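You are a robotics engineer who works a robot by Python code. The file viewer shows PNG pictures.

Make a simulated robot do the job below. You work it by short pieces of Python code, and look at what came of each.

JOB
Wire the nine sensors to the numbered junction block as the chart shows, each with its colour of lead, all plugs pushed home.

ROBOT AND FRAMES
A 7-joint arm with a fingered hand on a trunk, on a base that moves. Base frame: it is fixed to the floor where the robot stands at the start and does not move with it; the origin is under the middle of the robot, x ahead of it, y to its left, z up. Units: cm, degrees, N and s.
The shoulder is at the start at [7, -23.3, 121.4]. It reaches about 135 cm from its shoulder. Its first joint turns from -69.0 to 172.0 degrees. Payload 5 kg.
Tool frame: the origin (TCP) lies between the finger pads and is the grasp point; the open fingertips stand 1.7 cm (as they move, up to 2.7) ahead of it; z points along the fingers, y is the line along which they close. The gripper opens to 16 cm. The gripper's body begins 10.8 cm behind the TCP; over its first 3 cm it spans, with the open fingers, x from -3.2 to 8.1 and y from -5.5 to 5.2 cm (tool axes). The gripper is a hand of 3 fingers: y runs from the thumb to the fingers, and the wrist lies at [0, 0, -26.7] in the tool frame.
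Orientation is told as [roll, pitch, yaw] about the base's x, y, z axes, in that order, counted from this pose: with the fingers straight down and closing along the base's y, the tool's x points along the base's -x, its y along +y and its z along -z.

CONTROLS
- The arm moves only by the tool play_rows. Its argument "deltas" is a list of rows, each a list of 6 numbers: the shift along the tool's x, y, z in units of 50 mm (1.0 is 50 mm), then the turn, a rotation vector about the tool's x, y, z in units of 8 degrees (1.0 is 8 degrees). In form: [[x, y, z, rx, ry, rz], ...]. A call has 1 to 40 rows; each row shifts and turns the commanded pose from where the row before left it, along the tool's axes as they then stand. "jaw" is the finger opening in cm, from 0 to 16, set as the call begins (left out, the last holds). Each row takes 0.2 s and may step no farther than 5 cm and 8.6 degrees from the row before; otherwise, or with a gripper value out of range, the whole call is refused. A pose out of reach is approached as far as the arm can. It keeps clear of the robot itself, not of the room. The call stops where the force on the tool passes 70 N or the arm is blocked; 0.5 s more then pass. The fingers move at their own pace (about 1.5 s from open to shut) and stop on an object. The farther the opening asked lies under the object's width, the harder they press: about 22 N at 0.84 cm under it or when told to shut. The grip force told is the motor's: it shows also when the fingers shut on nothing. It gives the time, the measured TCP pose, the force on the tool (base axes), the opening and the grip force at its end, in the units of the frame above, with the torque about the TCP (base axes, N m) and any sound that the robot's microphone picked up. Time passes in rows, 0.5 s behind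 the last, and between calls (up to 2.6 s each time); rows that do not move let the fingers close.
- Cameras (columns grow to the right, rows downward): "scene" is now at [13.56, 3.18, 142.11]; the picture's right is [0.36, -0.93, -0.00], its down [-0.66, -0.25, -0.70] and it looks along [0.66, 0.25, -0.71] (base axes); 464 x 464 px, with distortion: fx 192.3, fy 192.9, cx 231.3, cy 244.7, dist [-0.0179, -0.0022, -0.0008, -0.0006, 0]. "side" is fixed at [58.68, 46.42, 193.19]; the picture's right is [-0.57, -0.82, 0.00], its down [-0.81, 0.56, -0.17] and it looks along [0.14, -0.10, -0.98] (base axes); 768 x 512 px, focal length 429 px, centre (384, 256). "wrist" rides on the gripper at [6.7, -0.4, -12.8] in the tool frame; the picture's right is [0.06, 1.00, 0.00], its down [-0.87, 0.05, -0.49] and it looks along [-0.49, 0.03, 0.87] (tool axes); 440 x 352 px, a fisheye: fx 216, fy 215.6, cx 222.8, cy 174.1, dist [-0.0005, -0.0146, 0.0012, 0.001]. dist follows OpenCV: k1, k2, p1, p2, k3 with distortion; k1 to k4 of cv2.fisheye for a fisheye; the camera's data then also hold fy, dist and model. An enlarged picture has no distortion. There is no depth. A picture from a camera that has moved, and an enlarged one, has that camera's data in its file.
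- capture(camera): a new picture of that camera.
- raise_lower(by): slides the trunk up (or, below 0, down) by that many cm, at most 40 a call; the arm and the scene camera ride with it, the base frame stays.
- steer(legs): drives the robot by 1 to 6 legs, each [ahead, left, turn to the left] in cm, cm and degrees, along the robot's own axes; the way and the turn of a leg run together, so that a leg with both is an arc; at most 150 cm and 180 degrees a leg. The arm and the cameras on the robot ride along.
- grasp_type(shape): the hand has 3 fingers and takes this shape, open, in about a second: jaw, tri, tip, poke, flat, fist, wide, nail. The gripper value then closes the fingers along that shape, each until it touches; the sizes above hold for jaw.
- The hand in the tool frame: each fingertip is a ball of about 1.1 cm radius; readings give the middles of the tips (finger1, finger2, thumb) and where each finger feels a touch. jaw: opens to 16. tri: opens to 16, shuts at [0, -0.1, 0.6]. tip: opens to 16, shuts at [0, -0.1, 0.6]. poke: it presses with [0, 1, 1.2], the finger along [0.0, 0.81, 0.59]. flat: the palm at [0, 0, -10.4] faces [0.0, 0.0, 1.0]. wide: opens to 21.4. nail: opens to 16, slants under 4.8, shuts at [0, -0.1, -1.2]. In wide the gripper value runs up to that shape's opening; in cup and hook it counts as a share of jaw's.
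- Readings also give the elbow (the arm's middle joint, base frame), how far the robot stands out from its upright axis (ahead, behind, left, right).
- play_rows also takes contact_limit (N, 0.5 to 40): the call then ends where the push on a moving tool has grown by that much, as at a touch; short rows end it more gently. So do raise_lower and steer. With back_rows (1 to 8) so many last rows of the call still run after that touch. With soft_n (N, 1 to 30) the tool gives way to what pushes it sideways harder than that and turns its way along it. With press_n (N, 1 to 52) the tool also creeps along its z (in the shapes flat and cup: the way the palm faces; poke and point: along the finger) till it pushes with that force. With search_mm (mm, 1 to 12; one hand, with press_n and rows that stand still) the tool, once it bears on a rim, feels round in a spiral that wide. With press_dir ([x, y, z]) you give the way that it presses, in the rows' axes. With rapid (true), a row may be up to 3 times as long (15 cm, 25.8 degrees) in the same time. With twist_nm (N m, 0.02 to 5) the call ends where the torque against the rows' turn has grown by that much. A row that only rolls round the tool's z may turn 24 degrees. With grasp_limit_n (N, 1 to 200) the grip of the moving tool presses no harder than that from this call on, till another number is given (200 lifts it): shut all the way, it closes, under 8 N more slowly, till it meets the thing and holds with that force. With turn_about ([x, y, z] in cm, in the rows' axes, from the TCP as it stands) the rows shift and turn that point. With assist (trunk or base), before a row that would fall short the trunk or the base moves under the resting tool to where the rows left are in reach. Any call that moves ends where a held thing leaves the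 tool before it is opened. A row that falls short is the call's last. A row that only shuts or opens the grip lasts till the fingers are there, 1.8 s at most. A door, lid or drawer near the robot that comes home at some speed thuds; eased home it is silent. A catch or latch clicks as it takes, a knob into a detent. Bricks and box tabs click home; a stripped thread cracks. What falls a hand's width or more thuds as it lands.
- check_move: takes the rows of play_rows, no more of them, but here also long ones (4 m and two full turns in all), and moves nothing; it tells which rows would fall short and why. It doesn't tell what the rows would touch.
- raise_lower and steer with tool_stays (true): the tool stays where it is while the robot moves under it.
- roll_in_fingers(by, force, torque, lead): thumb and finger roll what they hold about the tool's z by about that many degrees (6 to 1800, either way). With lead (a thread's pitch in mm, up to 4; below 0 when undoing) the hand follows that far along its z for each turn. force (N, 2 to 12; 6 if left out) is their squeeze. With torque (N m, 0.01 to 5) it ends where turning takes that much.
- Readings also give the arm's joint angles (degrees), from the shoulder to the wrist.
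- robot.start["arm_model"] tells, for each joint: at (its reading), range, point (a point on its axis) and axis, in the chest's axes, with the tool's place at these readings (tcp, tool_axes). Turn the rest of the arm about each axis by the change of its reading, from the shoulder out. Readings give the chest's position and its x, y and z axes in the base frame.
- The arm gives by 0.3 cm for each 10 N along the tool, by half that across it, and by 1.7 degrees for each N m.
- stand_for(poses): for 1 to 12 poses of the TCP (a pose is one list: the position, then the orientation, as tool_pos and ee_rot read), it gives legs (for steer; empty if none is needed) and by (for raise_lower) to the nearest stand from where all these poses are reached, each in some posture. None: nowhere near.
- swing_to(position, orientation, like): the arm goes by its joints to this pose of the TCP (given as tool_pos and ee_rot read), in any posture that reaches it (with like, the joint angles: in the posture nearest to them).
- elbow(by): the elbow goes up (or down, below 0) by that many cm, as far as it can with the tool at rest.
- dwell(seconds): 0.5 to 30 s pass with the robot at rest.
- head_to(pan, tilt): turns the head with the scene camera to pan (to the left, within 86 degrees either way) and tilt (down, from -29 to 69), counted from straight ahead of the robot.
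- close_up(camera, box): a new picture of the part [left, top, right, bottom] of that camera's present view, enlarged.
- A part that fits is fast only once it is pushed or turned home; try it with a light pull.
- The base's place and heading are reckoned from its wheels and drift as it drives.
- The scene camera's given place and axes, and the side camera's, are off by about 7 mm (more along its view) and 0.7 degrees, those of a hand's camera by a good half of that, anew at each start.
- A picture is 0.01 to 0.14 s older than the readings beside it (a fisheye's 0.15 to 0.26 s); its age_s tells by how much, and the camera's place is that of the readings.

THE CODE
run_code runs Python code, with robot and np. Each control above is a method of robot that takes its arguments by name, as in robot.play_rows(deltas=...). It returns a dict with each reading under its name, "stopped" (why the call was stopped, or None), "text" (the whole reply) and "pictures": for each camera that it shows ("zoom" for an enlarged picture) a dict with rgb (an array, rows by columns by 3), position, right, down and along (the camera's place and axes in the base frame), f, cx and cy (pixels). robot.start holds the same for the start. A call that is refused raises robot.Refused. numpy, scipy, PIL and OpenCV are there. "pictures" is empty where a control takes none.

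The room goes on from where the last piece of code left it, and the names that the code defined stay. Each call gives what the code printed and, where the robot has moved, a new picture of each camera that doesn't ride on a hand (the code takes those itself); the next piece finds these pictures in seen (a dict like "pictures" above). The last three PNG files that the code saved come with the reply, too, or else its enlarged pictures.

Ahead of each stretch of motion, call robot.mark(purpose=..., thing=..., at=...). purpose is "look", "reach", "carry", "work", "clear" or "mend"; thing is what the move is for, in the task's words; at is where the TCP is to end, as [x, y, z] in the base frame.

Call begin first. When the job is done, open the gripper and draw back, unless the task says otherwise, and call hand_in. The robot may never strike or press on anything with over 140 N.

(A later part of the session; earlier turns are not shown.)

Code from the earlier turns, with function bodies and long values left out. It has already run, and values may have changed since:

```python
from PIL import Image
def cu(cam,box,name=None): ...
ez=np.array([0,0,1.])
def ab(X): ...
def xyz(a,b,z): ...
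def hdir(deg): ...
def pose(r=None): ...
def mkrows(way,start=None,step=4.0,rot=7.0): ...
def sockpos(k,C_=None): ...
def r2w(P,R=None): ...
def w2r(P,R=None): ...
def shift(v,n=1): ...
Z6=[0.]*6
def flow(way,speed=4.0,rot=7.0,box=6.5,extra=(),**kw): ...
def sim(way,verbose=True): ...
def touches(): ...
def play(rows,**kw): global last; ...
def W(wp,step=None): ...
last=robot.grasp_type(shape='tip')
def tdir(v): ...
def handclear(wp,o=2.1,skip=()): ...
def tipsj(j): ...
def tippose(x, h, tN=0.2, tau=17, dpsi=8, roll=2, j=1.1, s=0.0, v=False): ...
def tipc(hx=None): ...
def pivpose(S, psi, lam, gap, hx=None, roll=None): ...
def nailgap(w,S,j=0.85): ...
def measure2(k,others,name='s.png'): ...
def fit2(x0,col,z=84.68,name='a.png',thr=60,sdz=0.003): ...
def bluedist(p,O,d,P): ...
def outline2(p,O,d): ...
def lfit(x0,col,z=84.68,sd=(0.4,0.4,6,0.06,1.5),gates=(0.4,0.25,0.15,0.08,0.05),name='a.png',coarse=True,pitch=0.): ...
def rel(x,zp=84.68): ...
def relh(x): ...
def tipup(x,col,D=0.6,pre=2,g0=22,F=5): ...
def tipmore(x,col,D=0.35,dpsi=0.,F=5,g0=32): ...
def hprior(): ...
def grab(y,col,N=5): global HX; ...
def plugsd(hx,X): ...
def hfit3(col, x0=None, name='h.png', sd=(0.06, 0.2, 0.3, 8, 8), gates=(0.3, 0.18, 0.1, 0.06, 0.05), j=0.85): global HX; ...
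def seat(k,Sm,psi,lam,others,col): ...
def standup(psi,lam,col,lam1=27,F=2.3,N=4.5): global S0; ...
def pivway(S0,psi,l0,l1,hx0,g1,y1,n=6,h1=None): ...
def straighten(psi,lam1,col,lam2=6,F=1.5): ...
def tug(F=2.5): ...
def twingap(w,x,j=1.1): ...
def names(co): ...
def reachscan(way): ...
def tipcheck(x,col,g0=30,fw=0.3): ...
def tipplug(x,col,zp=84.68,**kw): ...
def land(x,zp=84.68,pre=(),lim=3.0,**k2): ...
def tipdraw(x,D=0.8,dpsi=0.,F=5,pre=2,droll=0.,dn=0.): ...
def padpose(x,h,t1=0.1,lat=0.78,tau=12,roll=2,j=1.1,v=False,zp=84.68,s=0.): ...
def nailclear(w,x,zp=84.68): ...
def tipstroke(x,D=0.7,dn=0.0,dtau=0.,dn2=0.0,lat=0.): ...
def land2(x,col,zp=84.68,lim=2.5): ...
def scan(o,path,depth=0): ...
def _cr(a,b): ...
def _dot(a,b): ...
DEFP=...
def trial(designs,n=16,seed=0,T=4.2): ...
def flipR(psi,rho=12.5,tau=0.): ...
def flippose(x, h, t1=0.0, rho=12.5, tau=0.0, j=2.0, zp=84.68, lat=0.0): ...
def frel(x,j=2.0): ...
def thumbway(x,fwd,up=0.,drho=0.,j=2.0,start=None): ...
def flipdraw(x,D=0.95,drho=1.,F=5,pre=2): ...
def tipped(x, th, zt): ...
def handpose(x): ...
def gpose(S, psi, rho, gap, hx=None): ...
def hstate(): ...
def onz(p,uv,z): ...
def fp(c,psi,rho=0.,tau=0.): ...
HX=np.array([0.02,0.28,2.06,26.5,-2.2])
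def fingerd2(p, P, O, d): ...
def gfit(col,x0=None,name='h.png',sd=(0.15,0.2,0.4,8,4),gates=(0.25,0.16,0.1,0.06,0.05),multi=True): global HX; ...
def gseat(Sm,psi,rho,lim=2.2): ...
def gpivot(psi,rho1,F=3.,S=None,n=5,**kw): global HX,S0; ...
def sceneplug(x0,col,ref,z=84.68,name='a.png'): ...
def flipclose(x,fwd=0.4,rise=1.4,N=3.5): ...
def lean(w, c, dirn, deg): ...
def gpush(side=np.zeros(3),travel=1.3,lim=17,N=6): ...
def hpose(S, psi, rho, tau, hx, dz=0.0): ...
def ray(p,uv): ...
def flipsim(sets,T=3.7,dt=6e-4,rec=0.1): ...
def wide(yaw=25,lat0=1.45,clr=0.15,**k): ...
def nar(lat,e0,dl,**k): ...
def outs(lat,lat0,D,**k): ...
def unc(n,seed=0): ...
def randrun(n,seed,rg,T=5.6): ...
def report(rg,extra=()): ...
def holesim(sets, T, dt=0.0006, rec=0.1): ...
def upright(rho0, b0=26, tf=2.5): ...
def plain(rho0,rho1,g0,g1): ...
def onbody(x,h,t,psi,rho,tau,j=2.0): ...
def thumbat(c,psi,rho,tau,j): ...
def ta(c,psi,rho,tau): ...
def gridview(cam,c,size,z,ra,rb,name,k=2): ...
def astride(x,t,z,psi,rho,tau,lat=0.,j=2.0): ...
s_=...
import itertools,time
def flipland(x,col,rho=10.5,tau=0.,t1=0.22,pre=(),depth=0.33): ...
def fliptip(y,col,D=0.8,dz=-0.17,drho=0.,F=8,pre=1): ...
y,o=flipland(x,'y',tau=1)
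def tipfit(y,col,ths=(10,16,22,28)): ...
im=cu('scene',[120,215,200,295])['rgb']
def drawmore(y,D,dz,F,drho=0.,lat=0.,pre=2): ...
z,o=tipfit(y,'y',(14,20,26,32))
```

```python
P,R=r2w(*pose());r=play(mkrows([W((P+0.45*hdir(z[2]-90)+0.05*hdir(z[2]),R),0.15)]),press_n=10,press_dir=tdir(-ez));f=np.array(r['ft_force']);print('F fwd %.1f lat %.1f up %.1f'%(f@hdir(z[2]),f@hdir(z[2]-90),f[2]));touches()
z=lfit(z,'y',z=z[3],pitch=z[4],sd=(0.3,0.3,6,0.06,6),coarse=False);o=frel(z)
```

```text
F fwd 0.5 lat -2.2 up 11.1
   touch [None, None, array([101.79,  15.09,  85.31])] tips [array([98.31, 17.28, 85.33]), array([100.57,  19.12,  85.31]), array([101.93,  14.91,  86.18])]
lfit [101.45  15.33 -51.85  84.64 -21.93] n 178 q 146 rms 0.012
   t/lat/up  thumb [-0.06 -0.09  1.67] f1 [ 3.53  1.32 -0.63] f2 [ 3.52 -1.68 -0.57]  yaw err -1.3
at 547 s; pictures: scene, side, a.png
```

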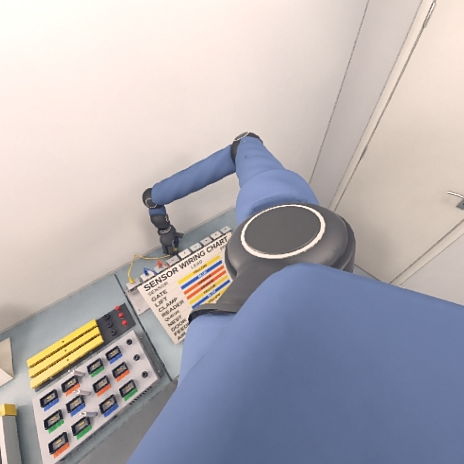

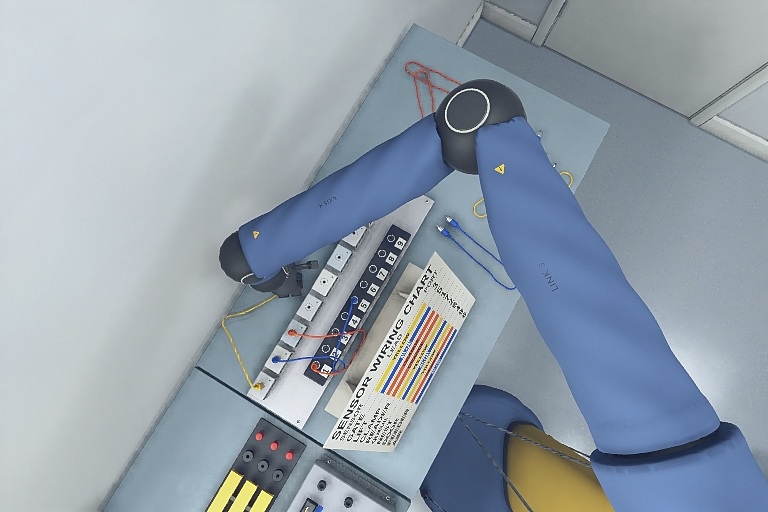

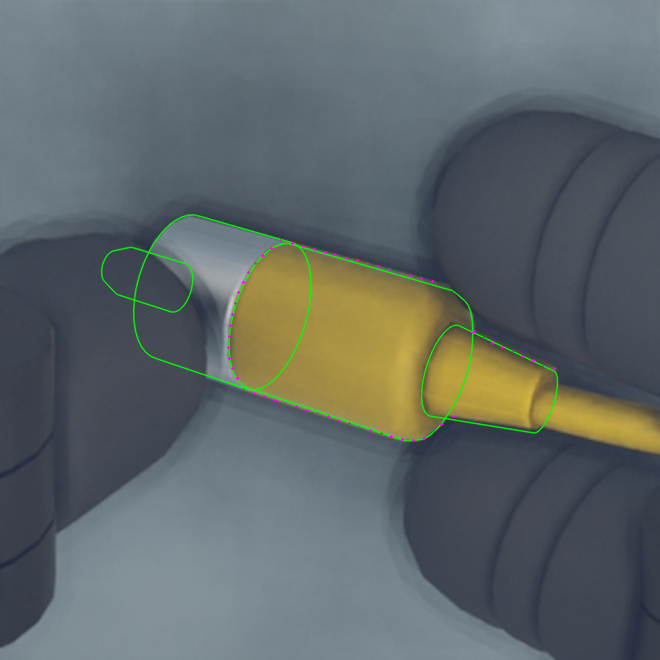

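```python
s_=s_.replace("M[:,1]-=p['kb']*np.maximum(-d[:,2]-p['b0'],0)+","M[:,1]-=np.minimum(p['kb']*np.maximum(-d[:,2]-p['b0'],0),p['ms']+(p['m2']-p['ms'])*np.clip((-d[:,2]-0.45)/0.25,0,1))+");DEFP.update(ms=7.,m2=3.);exec(s_)
base=dict(t1=0.15,draw=0.95,dzs=-0.2,N=11,rho=10.5,kb=30,mut=0.45,mu=0.6,tf=0.4,trise=1.0)
cases=list(itertools.product((0.2,0.45,0.7),(0.15,0.45),(0.9,1.4),(3.5,5)));envs=[dict(vclose=2.5,lag=0.1),dict(vclose=2.5,lag=0.25),dict(vclose=4,lag=0.15),dict(vclose=2.5,lag=0.15,m2=5),dict(vclose=2.5,lag=0.15,m2=1),dict(vclose=2.5,lag=0.15,lat=-0.12,yaw=2)]
sets=[dict(base,fwd=f,up=u,rise=ri,lim=li,**e) for f,u,ri,li in cases for e in envs];o=flipsim2(sets,T=3.7)
print(o[18,0].round(2));E=o[-1].reshape(len(cases),len(envs),-1)
for c,e in zip(cases,E): print(c,'beta',e[:,12].round(0),'t th',e[:,3].round(1),'t f',e[:,4].round(1),'Fg',e[:,8].round(0))
```

```text
[ 1.8  21.02  0.    0.09  3.65 -0.7   0.   -1.5   0.31  0.   32.46  0.   58.48  0.    0.14]
(0.2, 0.15, 0.9, 3.5) beta [55. 54. 54. 54. 54. 55.] t th [0.3 0.3 0.3 0.3 0.3 0.3] t f [3.3 3.3 3.3 3.3 3.3 3.4] Fg [3. 3. 3. 3. 3. 3.]
(0.2, 0.15, 0.9, 5) beta [52. 51. 51. 52. 51. 52.] t th [0.6 0.6 0.6 0.6 0.6 0.7] t f [3.3 3.2 3.3 3.3 3.3 3.4] Fg [5. 5. 5. 5. 5. 5.]
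(0.2, 0.15, 1.4, 3.5) beta [55. 54. 54. 54. 54. 55.] t th [0.3 0.3 0.3 0.3 0.3 0.3] t f [3.3 3.3 3.3 3.3 3.3 3.4] Fg [3. 3. 3. 3. 3. 3.]
(0.2, 0.15, 1.4, 5) beta [52. 51. 51. 52. 51. 52.] t th [0.6 0.6 0.6 0.6 0.7 0.7] t f [3.3 3.2 3.3 3.3 3.3 3.4] Fg [5. 5. 5. 5. 5. 5.]
(0.2, 0.45, 0.9, 3.5) beta [56. 54. 54. 55. 55. 56.] t th [0.3 0.3 0.3 0.3 0.3 0.3] t f [3.4 3.3 3.3 3.4 3.4 3.5] Fg [3. 3. 3. 3. 3. 3.]
(0.2, 0.45, 0.9, 5) beta [53. 51. 51. 52. 52. 52.] t th [0.7 0.6 0.6 0.6 0.6 0.7] t f [3.3 3.3 3.3 3.3 3.3 3.4] Fg [5. 5. 5. 5. 5. 5.]
(0.2, 0.45, 1.4, 3.5) beta [56. 54. 54. 55. 55. 56.] t th [0.3 0.3 0.3 0.3 0.3 0.3] t f [3.4 3.3 3.3 3.4 3.4 3.5] Fg [3. 3. 3. 3. 3. 3.]
(0.2, 0.45, 1.4, 5) beta [53. 51. 51. 52. 52. 52.] t th [0.7 0.6 0.6 0.6 0.6 0.7] t f [3.3 3.3 3.3 3.3 3.3 3.4] Fg [5. 5. 5. 5. 5. 5.]
(0.45, 0.15, 0.9, 3.5) beta [52. 52. 53. 52. 52. 53.] t th [0.4 0.4 0.4 0.4 0.4 0.4] t f [3.2 3.2 3.2 3.2 3.2 3.3] Fg [3. 3. 3. 3. 3. 3.]
(0.45, 0.15, 0.9, 5) beta [50. 49. 51. 49. 40. 51.] t th [0.5 0.6 0.5 0.5 1.1 0.6] t f [3.1 3.1 3.1 3.  2.9 3.2] Fg [5. 5. 5. 5. 5. 5.]
(0.45, 0.15, 1.4, 3.5) beta [52. 52. 53. 52. 52. 53.] t th [0.4 0.4 0.4 0.4 0.4 0.4] t f [3.2 3.2 3.2 3.2 3.2 3.3] Fg [3. 3. 3. 3. 3. 3.]
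(0.45, 0.15, 1.4, 5) beta [50. 49. 51. 49. 38. 51.] t th [0.5 0.6 0.5 0.5 1.2 0.6] t f [3.1 3.1 3.1 3.  2.9 3.2] Fg [5. 5. 5. 5. 5. 5.]
(0.45, 0.45, 0.9, 3.5) beta [55. 54. 54. 54. 54. 55.] t th [0.3 0.3 0.3 0.3 0.3 0.3] t f [3.3 3.3 3.3 3.3 3.3 3.4] Fg [3. 3. 3. 3. 3. 3.]
(0.45, 0.45, 0.9, 5) beta [52. 51. 51. 52. 51. 52.] t th [0.5 0.6 0.5 0.5 0.6 0.6] t f [3.2 3.2 3.2 3.2 3.2 3.4] Fg [5. 5. 5. 5. 5. 5.]
(0.45, 0.45, 1.4, 3.5) beta [55. 54. 54. 54. 54. 55.] t th [0.3 0.3 0.3 0.3 0.3 0.3] t f [3.3 3.3 3.3 3.3 3.3 3.4] Fg [3. 3. 3. 3. 3. 3.]
(0.45, 0.45, 1.4, 5) beta [52. 51. 51. 52. 51. 52.] t th [0.5 0.6 0.5 0.5 0.6 0.6] t f [3.2 3.2 3.2 3.2 3.2 3.4] Fg [5. 5. 5. 5. 5. 5.]
(0.7, 0.15, 0.9, 3.5) beta [43. 44. 45. 44. 42. 44.] t th [0.5 0.5 0.5 0.5 0.5 0.5] t f [2.6 2.7 2.7 2.7 2.6 2.8] Fg [3. 3. 3. 3. 3. 3.]
(0.7, 0.15, 0.9, 5) beta [42. 42. 43. 42. 33. 42.] t th [0.6 0.6 0.6 0.5 1.  0.6] t f [2.5 2.5 2.6 2.5 2.4 2.6] Fg [5. 5. 5. 5. 5. 5.]
(0.7, 0.15, 1.4, 3.5) beta [43. 44. 45. 44. 42. 45.] t th [0.5 0.5 0.5 0.5 0.5 0.5] t f [2.6 2.7 2.8 2.7 2.6 2.8] Fg [3. 3. 3. 3. 3. 3.]
(0.7, 0.15, 1.4, 5) beta [42. 42. 43. 42. 33. 42.] t th [0.6 0.6 0.6 0.5 1.  0.6] t f [2.5 2.5 2.6 2.5 2.4 2.6] Fg [5. 5. 5. 5. 5. 5.]
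(0.7, 0.45, 0.9, 3.5) beta [53. 52. 53. 52. 52. 54.] t th [0.3 0.4 0.4 0.4 0.4 0.3] t f [3.2 3.2 3.2 3.2 3.2 3.4] Fg [3. 3. 3. 3. 3. 3.]
(0.7, 0.45, 0.9, 5) beta [44. 45. 47. 46. 33. 50.] t th [0.6 0.6 0.6 0.5 1.2 0.6] t f [2.8 2.8 3.  2.7 2.6 3.2] Fg [5. 5. 5. 5. 5. 5.]
(0.7, 0.45, 1.4, 3.5) beta [53. 52. 53. 52. 52. 54.] t th [0.3 0.4 0.4 0.4 0.4 0.3] t f [3.2 3.2 3.2 3.2 3.2 3.4] Fg [3. 3. 3. 3. 3. 3.]
(0.7, 0.45, 1.4, 5) beta [44. 45. 47. 46. 33. 50.] t th [0.6 0.6 0.6 0.5 1.2 0.6] t f [2.8 2.8 3.  2.7 2.6 3.2] Fg [5. 5. 5. 5. 5. 5.]
at 547 s; pictures: none, as the robot has not moved
```

```python
cases=list(itertools.product((0.9,1.2,1.5),(0.0,0.2,0.4),(0.4,0.7),(3.5,5.5)))
sets=[dict(base,fwd=f,up=u,tf=tf,rise=1.4,lim=li,**e) for f,u,tf,li in cases for e in envs];o=flipsim2(sets,T=4.0)
E=o[-1].reshape(len(cases),len(envs),-1);Fm=o[18:,:,11].max(0).reshape(len(cases),len(envs))
for c,e,fm in zip(cases,E,Fm): print(c,'beta',e[:,12].round(0),'t th',e[:,3].round(1),'t f',e[:,4].round(1),'Fg',e[:,8].round(0),'al',e[-1,13].round(0),'Ftab',fm.max().round(0))
```

```text
(0.9, 0.0, 0.4, 3.5) beta [40. 40. 40. 41. 39. 40.] t th [0.4 0.5 0.5 0.4 0.5 0.5] t f [2.3 2.4 2.4 2.4 2.3 2.4] Fg [3. 3. 3. 3. 3. 3.] al 3.0 Ftab 0.0
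(0.9, 0.0, 0.4, 5.5) beta [38. 37. 38. 39. 31. 38.] t th [0.5 0.6 0.6 0.5 0.9 0.6] t f [2.2 2.3 2.3 2.3 2.1 2.3] Fg [5. 5. 5. 5. 5. 5.] al 3.0 Ftab 0.0
(0.9, 0.0, 0.7, 3.5) beta [40. 40. 40. 41. 38. 40.] t th [0.5 0.6 0.6 0.5 0.6 0.6] t f [2.4 2.4 2.5 2.4 2.3 2.5] Fg [3. 3. 3. 3. 3. 3.] al 3.0 Ftab 0.0
(0.9, 0.0, 0.7, 5.5) beta [38. 39. 39. 40. 33. 39.] t th [0.6 0.6 0.6 0.6 0.9 0.6] t f [2.3 2.3 2.3 2.3 2.2 2.4] Fg [5. 5. 5. 5. 5. 5.] al 3.0 Ftab 0.0
(0.9, 0.2, 0.4, 3.5) beta [42. 42. 42. 42. 40. 42.] t th [0.5 0.5 0.5 0.4 0.5 0.5] t f [2.5 2.5 2.6 2.5 2.4 2.6] Fg [3. 3. 3. 3. 3. 3.] al 3.0 Ftab 0.0
(0.9, 0.2, 0.4, 5.5) beta [39. 39. 40. 40. 31. 39.] t th [0.6 0.6 0.6 0.6 0.9 0.6] t f [2.3 2.4 2.4 2.4 2.2 2.5] Fg [5. 5. 5. 5. 5. 5.] al 3.0 Ftab 0.0
(0.9, 0.2, 0.7, 3.5) beta [42. 42. 44. 43. 41. 43.] t th [0.5 0.5 0.5 0.5 0.6 0.5] t f [2.6 2.6 2.7 2.6 2.5 2.7] Fg [3. 3. 3. 3. 3. 3.] al 3.0 Ftab 0.0
(0.9, 0.2, 0.7, 5.5) beta [40. 41. 41. 41. 33. 41.] t th [0.6 0.6 0.6 0.6 0.9 0.6] t f [2.4 2.4 2.4 2.4 2.3 2.5] Fg [5. 5. 5. 5. 5. 5.] al 3.0 Ftab 0.0
(0.9, 0.4, 0.4, 3.5) beta [43. 43. 45. 44. 42. 48.] t th [0.5 0.5 0.5 0.5 0.5 0.4] t f [2.6 2.6 2.8 2.6 2.6 3. ] Fg [3. 3. 3. 3. 3. 3.] al 2.0 Ftab 0.0
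(0.9, 0.4, 0.4, 5.5) beta [39. 41. 42. 42. 31. 40.] t th [0.7 0.6 0.6 0.5 1.  0.7] t f [2.4 2.5 2.5 2.5 2.3 2.6] Fg [5. 5. 5. 5. 5. 5.] al 3.0 Ftab 0.0
(0.9, 0.4, 0.7, 3.5) beta [47. 46. 49. 47. 45. 52.] t th [0.5 0.5 0.4 0.5 0.5 0.4] t f [2.9 2.8 3.  2.8 2.8 3.2] Fg [3. 3. 3. 3. 3. 3.] al 3.0 Ftab 0.0
(0.9, 0.4, 0.7, 5.5) beta [42. 42. 43. 43. 33. 44.] t th [0.6 0.6 0.6 0.5 1.1 0.7] t f [2.6 2.5 2.6 2.6 2.4 2.8] Fg [5. 5. 5. 5. 5. 5.] al 2.0 Ftab 0.0
(1.2, 0.0, 0.4, 3.5) beta [42. 40. 40. 42. 39. 41.] t th [0.1 0.2 0.4 0.1 0.2 0.2] t f [2.1 2.1 2.2 2.1 2.  2.2] Fg [3. 3. 3. 3. 3. 3.] al 3.0 Ftab 0.0
(1.2, 0.0, 0.4, 5.5) beta [39. 37. 36. 39. 31. 38.] t th [0.2 0.4 0.7 0.2 0.5 0.3] t f [1.9 2.  2.2 2.  1.8 2.1] Fg [5. 5. 5. 5. 5. 5.] al 3.0 Ftab 0.0
(1.2, 0.0, 0.7, 3.5) beta [39. 40. 39. 40. 38. 40.] t th [0.4 0.4 0.5 0.4 0.4 0.4] t f [2.2 2.2 2.3 2.2 2.1 2.3] Fg [3. 3. 3. 3. 3. 3.] al 3.0 Ftab 0.0
(1.2, 0.0, 0.7, 5.5) beta [36. 36. 37. 38. 33. 36.] t th [0.6 0.7 0.6 0.6 0.8 0.7] t f [2.2 2.2 2.2 2.2 2.1 2.3] Fg [5. 5. 5. 5. 5. 5.] al 3.0 Ftab 0.0
(1.2, 0.2, 0.4, 3.5) beta [42. 41. 40. 43. 40. 42.] t th [0.2 0.3 0.5 0.2 0.3 0.3] t f [2.2 2.3 2.4 2.3 2.2 2.4] Fg [3. 3. 3. 3. 3. 3.] al 3.0 Ftab 0.0
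(1.2, 0.2, 0.4, 5.5) beta [39. 38. 39. 41. 31. 39.] t th [0.4 0.5 0.6 0.3 0.6 0.4] t f [2.1 2.2 2.3 2.2 1.9 2.3] Fg [5. 5. 5. 5. 5. 5.] al 3.0 Ftab 0.0
(1.2, 0.2, 0.7, 3.5) beta [40. 40. 40. 41. 38. 40.] t th [0.5 0.5 0.6 0.5 0.6 0.6] t f [2.4 2.4 2.4 2.4 2.3 2.5] Fg [3. 3. 3. 3. 3. 3.] al 3.0 Ftab 0.0
(1.2, 0.2, 0.7, 5.5) beta [39. 39. 39. 40. 33. 39.] t th [0.6 0.6 0.6 0.6 0.8 0.6] t f [2.3 2.3 2.3 2.3 2.2 2.4] Fg [5. 5. 5. 5. 5. 5.] al 3.0 Ftab 0.0
(1.2, 0.4, 0.4, 3.5) beta [44. 43. 42. 44. 42. 43.] t th [0.3 0.4 0.5 0.3 0.3 0.4] t f [2.4 2.5 2.5 2.5 2.4 2.6] Fg [3. 3. 3. 3. 3. 3.] al 3.0 Ftab 0.0
(1.2, 0.4, 0.4, 5.5) beta [39. 40. 41. 43. 31. 40.] t th [0.5 0.5 0.6 0.4 0.8 0.5] t f [2.3 2.3 2.4 2.4 2.1 2.4] Fg [5. 5. 5. 5. 5. 5.] al 3.0 Ftab 0.0
(1.2, 0.4, 0.7, 3.5) beta [42. 42. 43. 43. 40. 42.] t th [0.5 0.5 0.5 0.5 0.6 0.5] t f [2.5 2.5 2.6 2.6 2.5 2.6] Fg [3. 3. 3. 3. 3. 3.] al 3.0 Ftab 0.0
(1.2, 0.4, 0.7, 5.5) beta [41. 41. 41. 42. 33. 41.] t th [0.6 0.6 0.6 0.6 0.9 0.6] t f [2.4 2.4 2.4 2.4 2.3 2.5] Fg [5. 5. 5. 5. 5. 5.] al 3.0 Ftab 0.0
(1.5, 0.0, 0.4, 3.5) beta [44. 42. 38. 45. 43. 43.] t th [-0.1 -0.1  0.2 -0.1 -0.1 -0.1] t f [2.1 2.  1.9 2.1 2.  2.1] Fg [3. 3. 3. 3. 3. 3.] al 3.0 Ftab 3.0
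(1.5, 0.0, 0.4, 5.5) beta [39. 37. 34. 42. 32. 40.] t th [ 0.1  0.2  0.5 -0.   0.4  0.1] t f [1.9 1.8 1.9 1.9 1.7 1.9] Fg [5. 5. 5. 5. 5. 5.] al 3.0 Ftab 3.0
(1.5, 0.0, 0.7, 3.5) beta [39. 39. 39. 40. 37. 39.] t th [0.2 0.2 0.3 0.3 0.2 0.2] t f [2.  2.  2.1 2.1 1.9 2.1] Fg [3. 3. 3. 3. 3. 3.] al 2.0 Ftab 0.0
(1.5, 0.0, 0.7, 5.5) beta [34. 34. 34. 36. 31. 34.] t th [0.5 0.6 0.7 0.6 0.6 0.6] t f [1.9 2.  2.  2.1 1.9 2. ] Fg [5. 5. 5. 5. 5. 5.] al 2.0 Ftab 0.0
(1.5, 0.2, 0.4, 3.5) beta [44. 42. 40. 44. 42. 43.] t th [-0.1  0.2  0.4  0.   0.   0.1] t f [2.1 2.2 2.3 2.2 2.1 2.3] Fg [3. 3. 3. 3. 3. 3.] al 3.0 Ftab 0.0
(1.5, 0.2, 0.4, 5.5) beta [39. 39. 35. 42. 31. 39.] t th [0.2 0.3 0.7 0.1 0.5 0.3] t f [2.  2.  2.1 2.1 1.8 2.1] Fg [5. 5. 5. 5. 5. 5.] al 3.0 Ftab 0.0
(1.5, 0.2, 0.7, 3.5) beta [40. 40. 39. 41. 36. 39.] t th [0.5 0.5 0.5 0.4 0.4 0.5] t f [2.3 2.3 2.3 2.3 2.  2.4] Fg [3. 3. 3. 3. 3. 3.] al 3.0 Ftab 0.0
(1.5, 0.2, 0.7, 5.5) beta [35. 37. 38. 38. 31. 36.] t th [0.6 0.6 0.6 0.6 0.7 0.7] t f [2.1 2.2 2.3 2.3 1.9 2.2] Fg [5. 5. 5. 5. 5. 5.] al 3.0 Ftab 0.0
(1.5, 0.4, 0.4, 3.5) beta [45. 43. 41. 45. 43. 44.] t th [0.1 0.2 0.5 0.1 0.1 0.2] t f [2.3 2.4 2.4 2.4 2.3 2.5] Fg [3. 3. 3. 3. 3. 3.] al 3.0 Ftab 0.0
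(1.5, 0.4, 0.4, 5.5) beta [39. 40. 38. 43. 31. 40.] t th [0.4 0.4 0.6 0.2 0.7 0.4] t f [2.2 2.2 2.3 2.3 2.  2.3] Fg [5. 5. 5. 5. 5. 5.] al 3.0 Ftab 0.0
(1.5, 0.4, 0.7, 3.5) beta [41. 41. 41. 42. 38. 41.] t th [0.5 0.5 0.6 0.5 0.6 0.5] t f [2.4 2.4 2.5 2.5 2.3 2.5] Fg [3. 3. 3. 3. 3. 3.] al 3.0 Ftab 0.0
(1.5, 0.4, 0.7, 5.5) beta [38. 39. 40. 40. 30. 39.] t th [0.6 0.6 0.6 0.6 0.8 0.6] t f [2.3 2.3 2.4 2.4 2.  2.4] Fg [5. 5. 5. 5. 5. 5.] al 3.0 Ftab 0.0
at 547 s; pictures: none, as the robot has not moved
```

```python
def flipclose2(x,fwd=1.0,up=0.08,rise=1.5,N=4.5,n=3):
    way=[W(thumbway(x,fwd*(i+1)/n,up*((i+1)/n)**2),1) for i in range(n)]+[W(thumbway(x,fwd,up+rise),0.3)]
    r=play(mkrows(way),jaw=0,grasp_limit_n=N);print('shut',r['stopped'],ab(np.array(r['ft_force'])),r['opening'],r['grip_force'],r['fingertips'],r.get('touch'));return r
r=flipclose2(z)
Image.fromarray(cu('wrist',[183,123,268,208])['rgb']).save('z.png')
x=gfit('y',x0=[0,0.2,2.0,36,0],sd=(.15,.2,.5,10,5))
```

```text
shut None [ 0.69 -0.65 -0.1 ] 0.94 4.9 [[1.57, 1.65, 0.59], [-1.49, 0.41, 0.55], [0.05, -1.7, 0.4]] [[0.65, 1.23, 0.29], [-0.6, 0.97, -0.19], [0.06, -0.74, 1.02]]
gfit [ 0.16  0.55  1.7  36.91  0.37] pin end [ 0.17 -0.83  2.44] n 161 q 141 rms 0.011 sd [0.04 0.07 0.12 2.11 1.49] t of pads [2.36 1.67 0.51] gaps [0.06 0.04 0.16]
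at 551 s; pictures: scene, side, z.png, h.png
```

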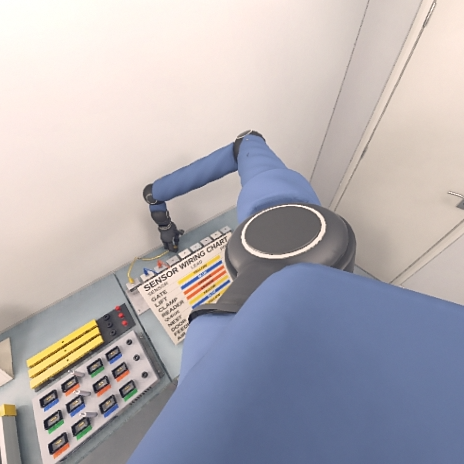

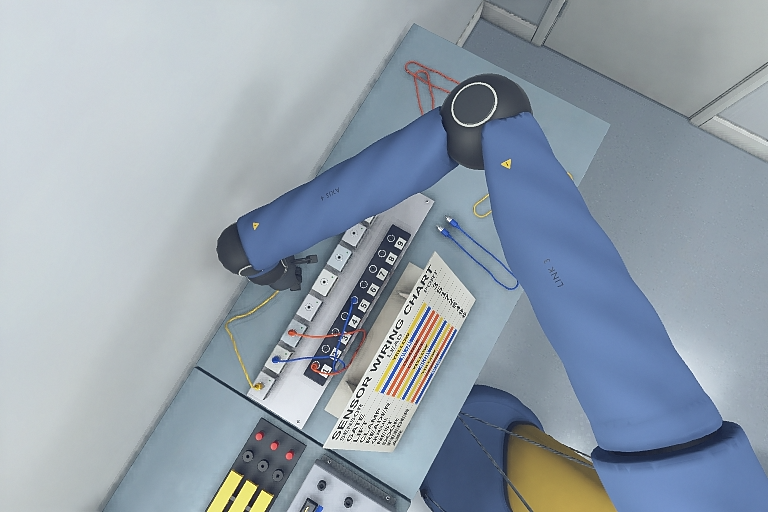

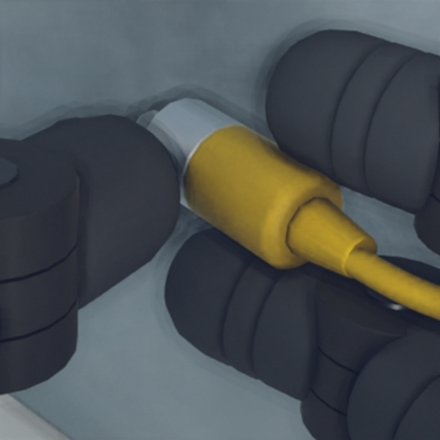

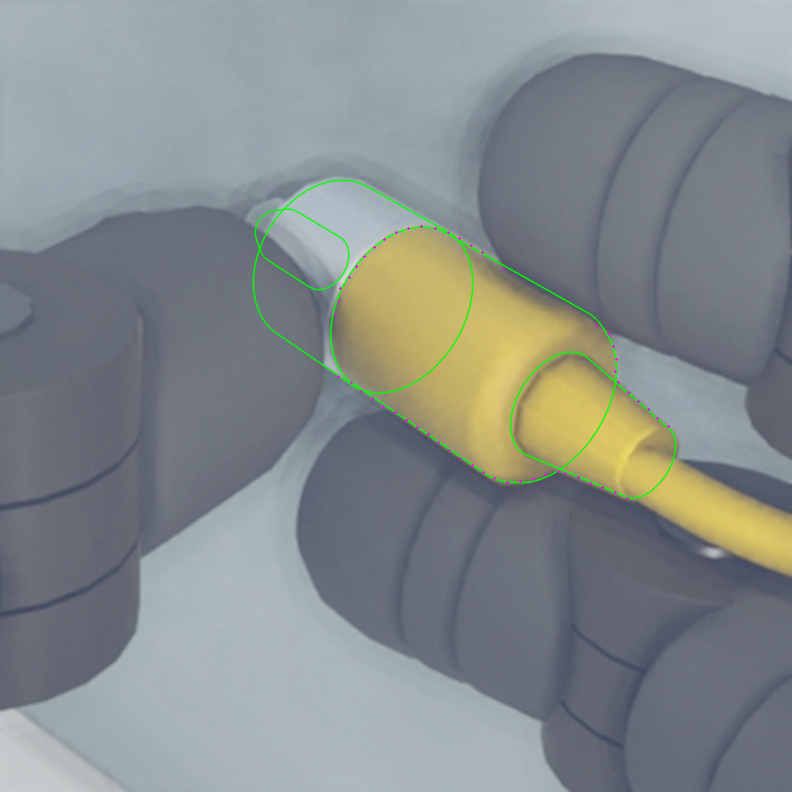

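```python
r=play([Z6]*3,jaw=0.55,grasp_limit_n=3.5);print(r['opening'],r['grip_force'],r['fingertips'],r.get('touch'),r['stopped'])
x=gfit('y',sd=(.2,.25,.4,10,5))
```

```text
0.88 3.5 [[1.57, 1.65, 0.59], [-1.49, 0.41, 0.55], [0.05, -1.7, 0.4]] [[0.7, 1.22, 0.39], [-0.6, 1.16, -0.15], [0.18, -0.8, 1.07]] None
gfit [ 0.16  0.55  1.71 36.34  0.44] pin end [ 0.18 -0.81  2.46] n 158 q 143 rms 0.009 sd [0.04 0.07 0.11 1.93 1.39] t of pads [2.36 1.68 0.53] gaps [0.05 0.05 0.18]
at 552 s; pictures: scene, side, h.png
```

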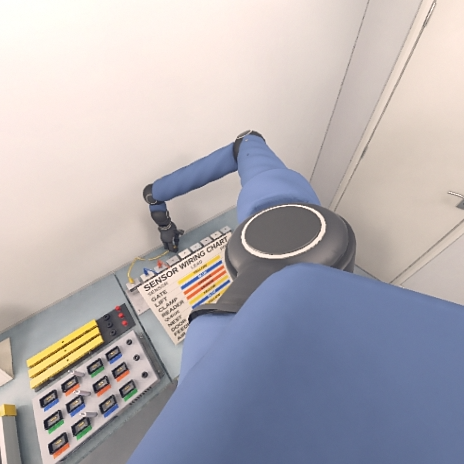

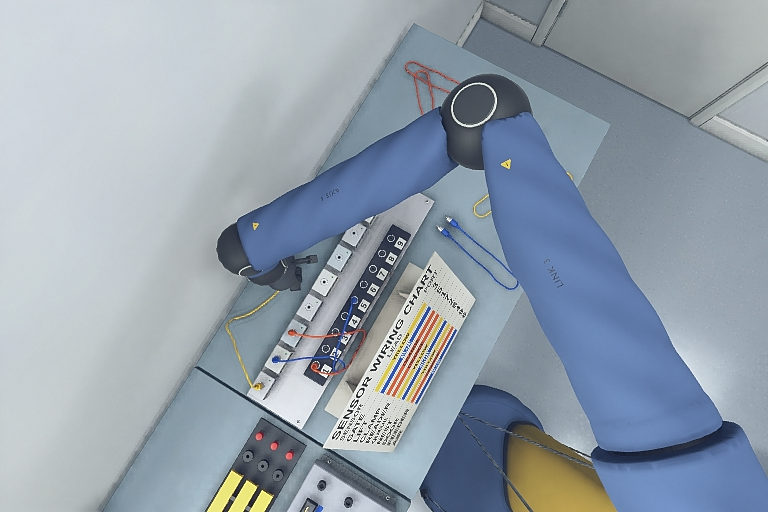

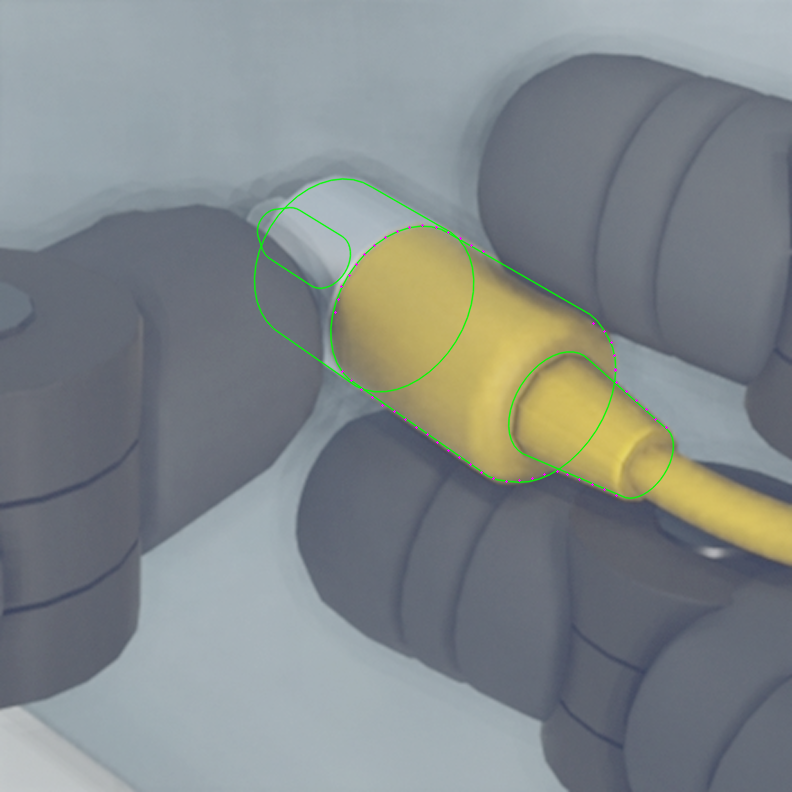

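```python
S=sockpos('P3');P,R=r2w(*pose())
for psi in (-55,-68,-80):
  for rho in (-24,-12):
    wp=gpose(S,psi,rho,-0.9 if rho>-20 else -0.3,hx=np.array([0.1,0.4,2.0,-rho,0]) if rho>-20 else HX);print(psi,rho,handclear(wp,0.8))
psi=-66;w1=fp((101.5,16,92),-58,4,0);w2=fp((95,18.5,96.5),-62,-8,0);w3=gpose(xyz(87.0,20.3,87.37),psi,-18,4.5);w4=gpose(xyz(86.2,20.6,87.37),psi,-22,1.6);w5=gpose(S,psi,-24,1.1)
for w in (w1,w2,w3,w4,w5): print(handclear(w,0.8))
print(sim([w1,w2,w3,w4,w5]))
```

```text
-55 -24 sens 1.2 block 0.4 wall 17.6 table 4.8 plug 3.4 P5
-55 -12 sens 2.3 block 0.6 wall 20.4 table 4.7 plug 3.6 P5
-68 -24 sens 2.4 block 0.4 wall 19.8 table 4.8 plug 1.9 P5
-68 -12 sens 3.3 block 0.6 wall 21.6 table 4.7 plug 2.0 P5
-80 -24 sens 3.8 block 0.4 wall 22.0 table 4.8 plug 0.4 P5
-80 -12 sens 4.0 block 0.6 wall 22.8 table 4.7 plug 0.7 P5
sens 5.1 block 14.0 wall 5.3 table 7.0 plug 9.6 CLAMP
sens 5.7 block 11.7 wall 9.9 table 11.8 plug 7.5 CLAMP
sens 3.0 block 6.0 wall 16.5 table 9.7 plug 4.8 P5
sens 1.2 block 3.1 wall 16.5 table 6.8 plug 3.8 P5
sens 3.1 block 1.8 wall 19.4 table 6.2 plug 2.2 P5
    [102.  16.  93.] [ 73.  71. -94.  94. -72. -11.  18.] m 12 chart 21.7 wall 3.7
    [95. 18. 97.] [ 73.  77. -91. 102. -71.  -0.  23.] m 12 chart 18.8 wall 5.7
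    [87. 20. 95.] [ 68.  83. -92. 110. -60.   5.  28.] m 18 chart 11.8 wall 11.1
    [86. 21. 92.] [ 65.  82. -93. 107. -54.   8.  26.] m 30 chart 12.0 wall 14.6
    [83. 24. 91.] [ 64.  82. -94. 111. -51.   7.  29.] m 31 chart 9.1 wall 16.0
(11.834090575692144, 9.097309370951395, 3.680975466519598, 0.009783789771332606)
at 552 s; pictures: none, as the robot has not moved
```

```python
robot.mark(purpose='carry',thing='yellow lead plug to port 3',at=list(w2r(*w5)[0]))
r=flow([W(w1),W(fp((98,17.5,95.5),-60,-4,0))],speed=1.3,rot=4,jaw=0,grasp_limit_n=3.5);print(r['opening'],r['grip_force'],r['fingertips'],r.get('touch'))
x=gfit('y',sd=(.2,.25,.4,10,5))
```

```text
rows 15
t 555.1 stopped: None
  tool_pos [82.07, 55.84, 96.23] | ee_rot [3.8, 0.2, 55.3] | ft_force [-0.5, 1.0, -0.8] | torque [-0.03, -0.02, -0.01] | opening 0.78 | grip_force 3.2 | fingertips [[1.57, 1.65, 0.59], [-1.55, 0.44, 0.6], [0.05, -1.7, 0.4]] | joint angles [73.1, 75.0, -90.0, 98.5, -73.4, -3.4, 19.6] | elbow [70.78, 15.88, 144.69]
  * touch [[0.78, 1.1, 0.24], [-0.67, 1.09, -0.21], [0.18, -0.86, 0.95]]
  * joints allow a turn about the tool's z of [150.0, -190.0]
   pinch ab [98.79 17.44 95.69] psi -174.0 tilt 1.8 roll 0.7 elbow ab [ 71. -14. 145.] chart 21.3 wall 5.6
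0.78 3.2 [[1.57, 1.65, 0.59], [-1.55, 0.44, 0.6], [0.05, -1.7, 0.4]] [[0.78, 1.1, 0.24], [-0.67, 1.09, -0.21], [0.18, -0.86, 0.95]]
gfit [ 0.14  0.58  1.79 39.5   3.46] pin end [ 0.28 -0.94  2.44] n 174 q 137 rms 0.017 sd [0.04 0.07 0.11 2.23 1.63] t of pads [2.39 1.8  0.5 ] gaps [0.07 0.09 0.13]
at 555 s; pictures: scene, side, h.png
```

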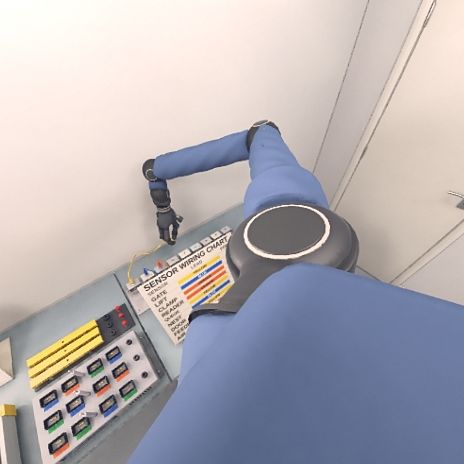

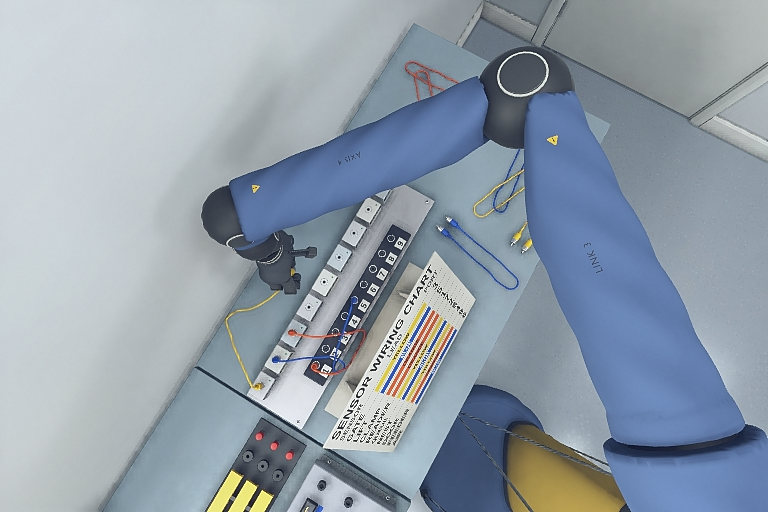

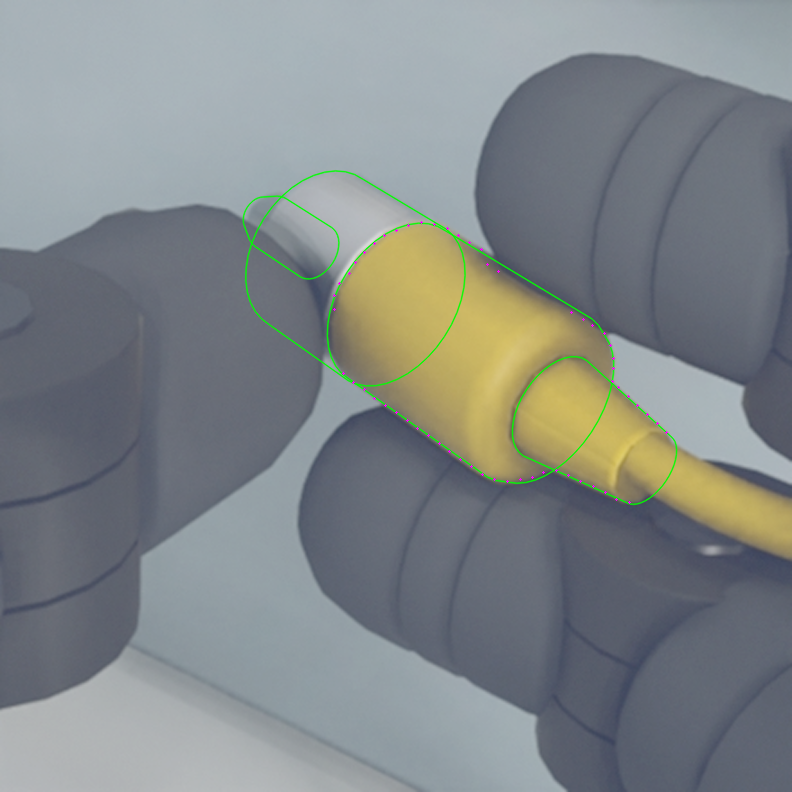

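```python
w3=gpose(xyz(88.0,19.6,87.37),psi,-17,5.2);w4=gpose(xyz(86.4,20.3,87.37),psi,-22,2.0)
print(handclear(w3,0.8),'|',handclear(w4,0.8))
r=flow([W(fp((93,18.6,96.3),-62,-10,0)),W(w3),W(w4)],speed=1.4,rot=4);print(r['opening'],r['grip_force'],r['fingertips'],r.get('touch'))
x=gfit('y',sd=(.2,.25,.4,10,5))
p=robot.capture(camera='wrist')['pictures']['wrist'];Image.fromarray(p['rgb']).resize((880,704),Image.LANCZOS).save('w.png')
Image.fromarray(cu('side',[220,270,390,410])['rgb']).save('z.png')
```

```text
sens 3.5 block 7.0 wall 17.1 table 10.3 plug 5.5 P5 | sens 1.3 block 3.5 wall 17.6 table 7.3 plug 3.9 P5
rows 17
t 558.7 stopped: None
  tool_pos [70.06, 53.97, 92.37] | ee_rot [22.1, -3.8, 48.7] | ft_force [0.1, -0.7, 0.4] | torque [0.0, -0.03, 0.0] | opening 0.77 | grip_force 3.9 | fingertips [[1.57, 1.65, 0.59], [-1.55, 0.44, 0.6], [0.05, -1.7, 0.4]] | joint angles [62.3, 84.5, -90.7, 109.4, -51.0, 6.5, 24.8] | elbow [67.27, 7.13, 145.78]
  * touch [[0.83, 1.2, 0.26], [-0.65, 1.05, -0.11], [0.25, -0.74, 1.02]]
  * joints allow a turn about the tool's z of [140.0, -190.0]
   pinch ab [87.1  20.89 91.89] psi 179.3 tilt 6.1 roll 18.9 elbow ab [ 64. -21. 146.] chart 10.8 wall 16.5
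0.77 3.9 [[1.57, 1.65, 0.59], [-1.55, 0.44, 0.6], [0.05, -1.7, 0.4]] [[0.83, 1.2, 0.26], [-0.65, 1.05, -0.11], [0.25, -0.74, 1.02]]
gfit [ 0.11  0.62  1.86 41.49  4.56] pin end [ 0.31 -1.    2.44] n 165 q 124 rms 0.019 sd [0.05 0.07 0.11 2.37 1.69] t of pads [2.43 1.87 0.48] gaps [0.08 0.06 0.12]
at 559 s; pictures: scene, side, h.png, w.png, z.png
```

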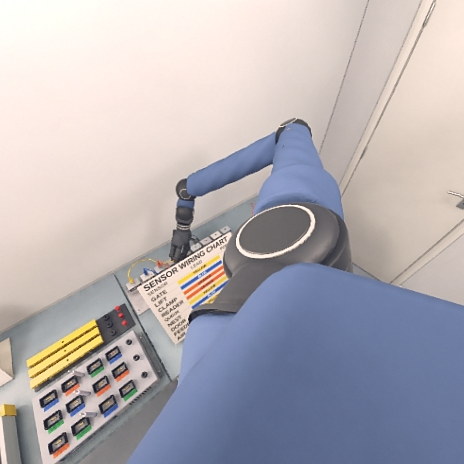

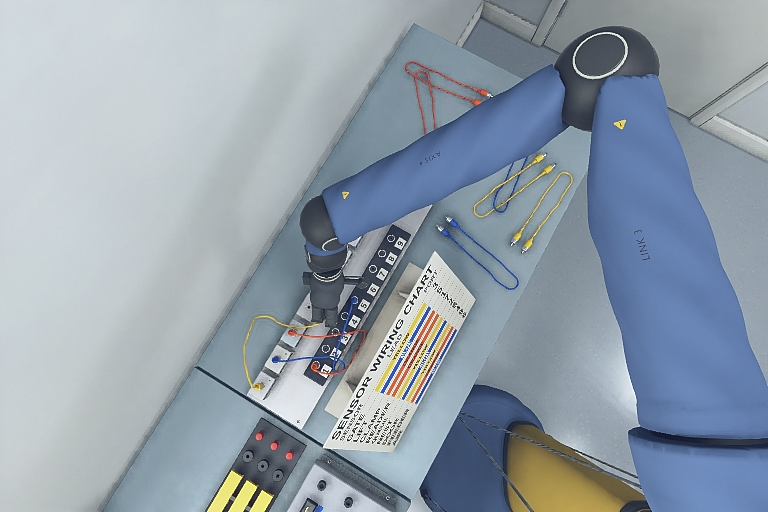

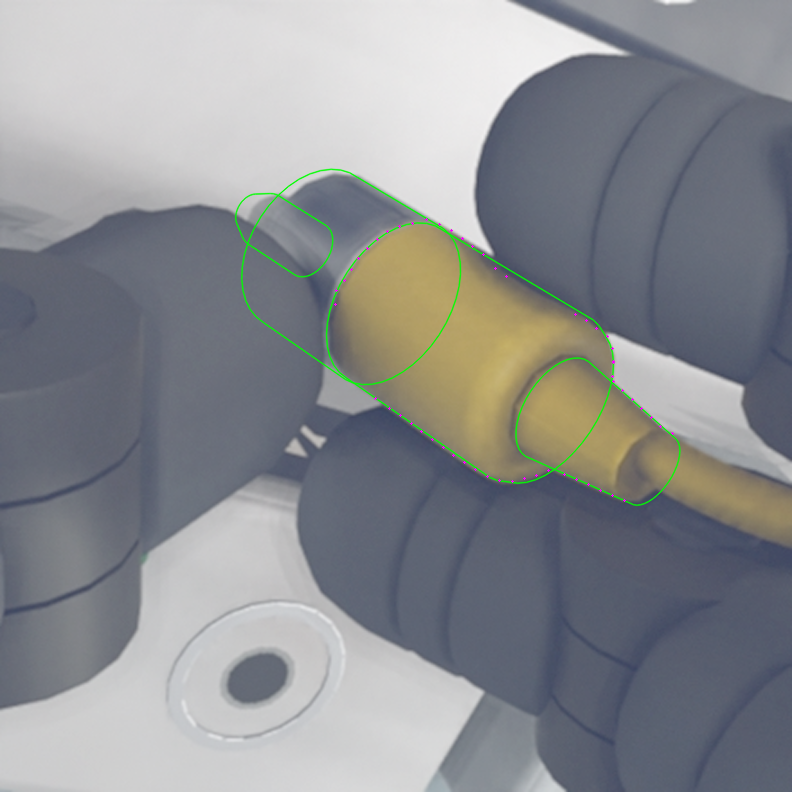

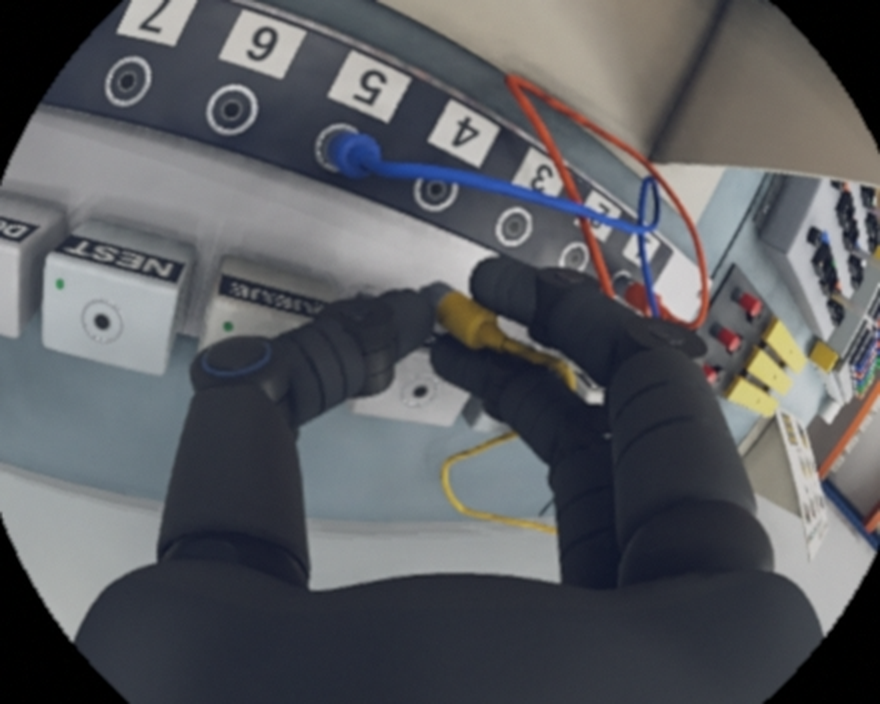

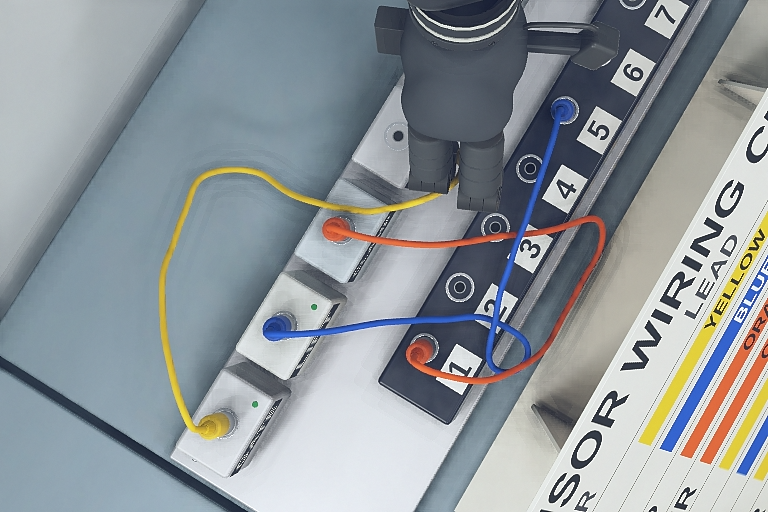

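```python
HX=np.array([0.16,0.55,1.72,37.5,1.5]);Sm=measure2('P3',['P4','P6','NEST']);w5=gpose(Sm,psi,-25,1.0);print(handclear(w5,0.8))
r=flow([W(gpose((Sm+xyz(86.4,20.3,87.37))/2,psi,-24,1.3)),W(w5)],speed=0.8,rot=3);print(r['opening'],r['grip_force'],r['fingertips'],r.get('touch'))
x=gfit('y',x0=[0.16,0.55,1.72,37,1.0],sd=(.1,.15,.2,4,3))
Sm=measure2('P3',['P4','P6','NEST']);print(hstate())
p=robot.capture(camera='wrist')['pictures']['wrist'];Image.fromarray(p['rgb']).resize((880,704),Image.LANCZOS).save('w.png')
```

```text
P3 off [-0.16  0.34] q 0.78
   P4 off [-0.15  0.34] q 0.53
   P6 off [-0.15  0.33] q 0.74
   NEST off [-0.18  0.35] q 0.54
socket shift [-0.36  0.24 -0.07] rot [-0.01  0.09  0.33] sd [0.01 0.01 0.02] px 0.5 ['P3', 'P4', 'P6', 'NEST']
pin end - socket [ 3.83 -3.94  2.15]
sens 3.2 block 1.6 wall 20.0 table 6.0 plug 2.0 P5
rows 14
t 561.5 stopped: None
  tool_pos [65.27, 56.04, 91.13] | ee_rot [25.0, -1.7, 48.7] | ft_force [-0.1, -0.5, -0.8] | torque [0.01, -0.02, 0.02] | opening 0.77 | grip_force 3.2 | fingertips [[1.57, 1.65, 0.59], [-1.55, 0.44, 0.6], [0.05, -1.7, 0.4]] | joint angles [61.5, 82.3, -92.3, 111.4, -49.0, 6.9, 28.1] | elbow [67.61, 8.46, 144.55]
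  * touch [[0.69, 1.21, 0.35], [-0.61, 0.94, -0.19], [0.22, -0.78, 0.96]]
  * joints allow a turn about the tool's z of [140.0, -200.0]
   pinch ab [83.6  24.79 90.63] psi 178.3 tilt 9.7 roll 20.7 elbow ab [ 65. -20. 145.] chart 8.7 wall 18.0
0.77 3.2 [[1.57, 1.65, 0.59], [-1.55, 0.44, 0.6], [0.05, -1.7, 0.4]] [[0.69, 1.21, 0.35], [-0.61, 0.94, -0.19], [0.22, -0.78, 0.96]]
gfit [ 0.16  0.56  1.74 37.15  1.22] pin end [ 0.21 -0.86  2.47] n 166 q 137 rms 0.015 sd [0.04 0.06 0.09 1.73 1.25] t of pads [2.38 1.71 0.54] gaps [0.06 0.1  0.17]
   P3 off [-0.04  0.43] q 0.36
   P4 off [-0.07  0.41] q 0.36
   P6 off [-0.08  0.39] q 0.75
socket shift [-0.15  0.27  0.04] rot [0.01 0.   0.12] sd [0.01 0.01 0.03] px 0.7 ['P3', 'P4', 'P6']
pin end - socket [0.02 0.02 0.79]
pin tip [82.74 24.56 88.23] psi -65.4 rho -25.0 tau 1.7 lean [-5.27 10.85]
at 562 s; pictures: scene, side, h.png, s.png, w.png
```

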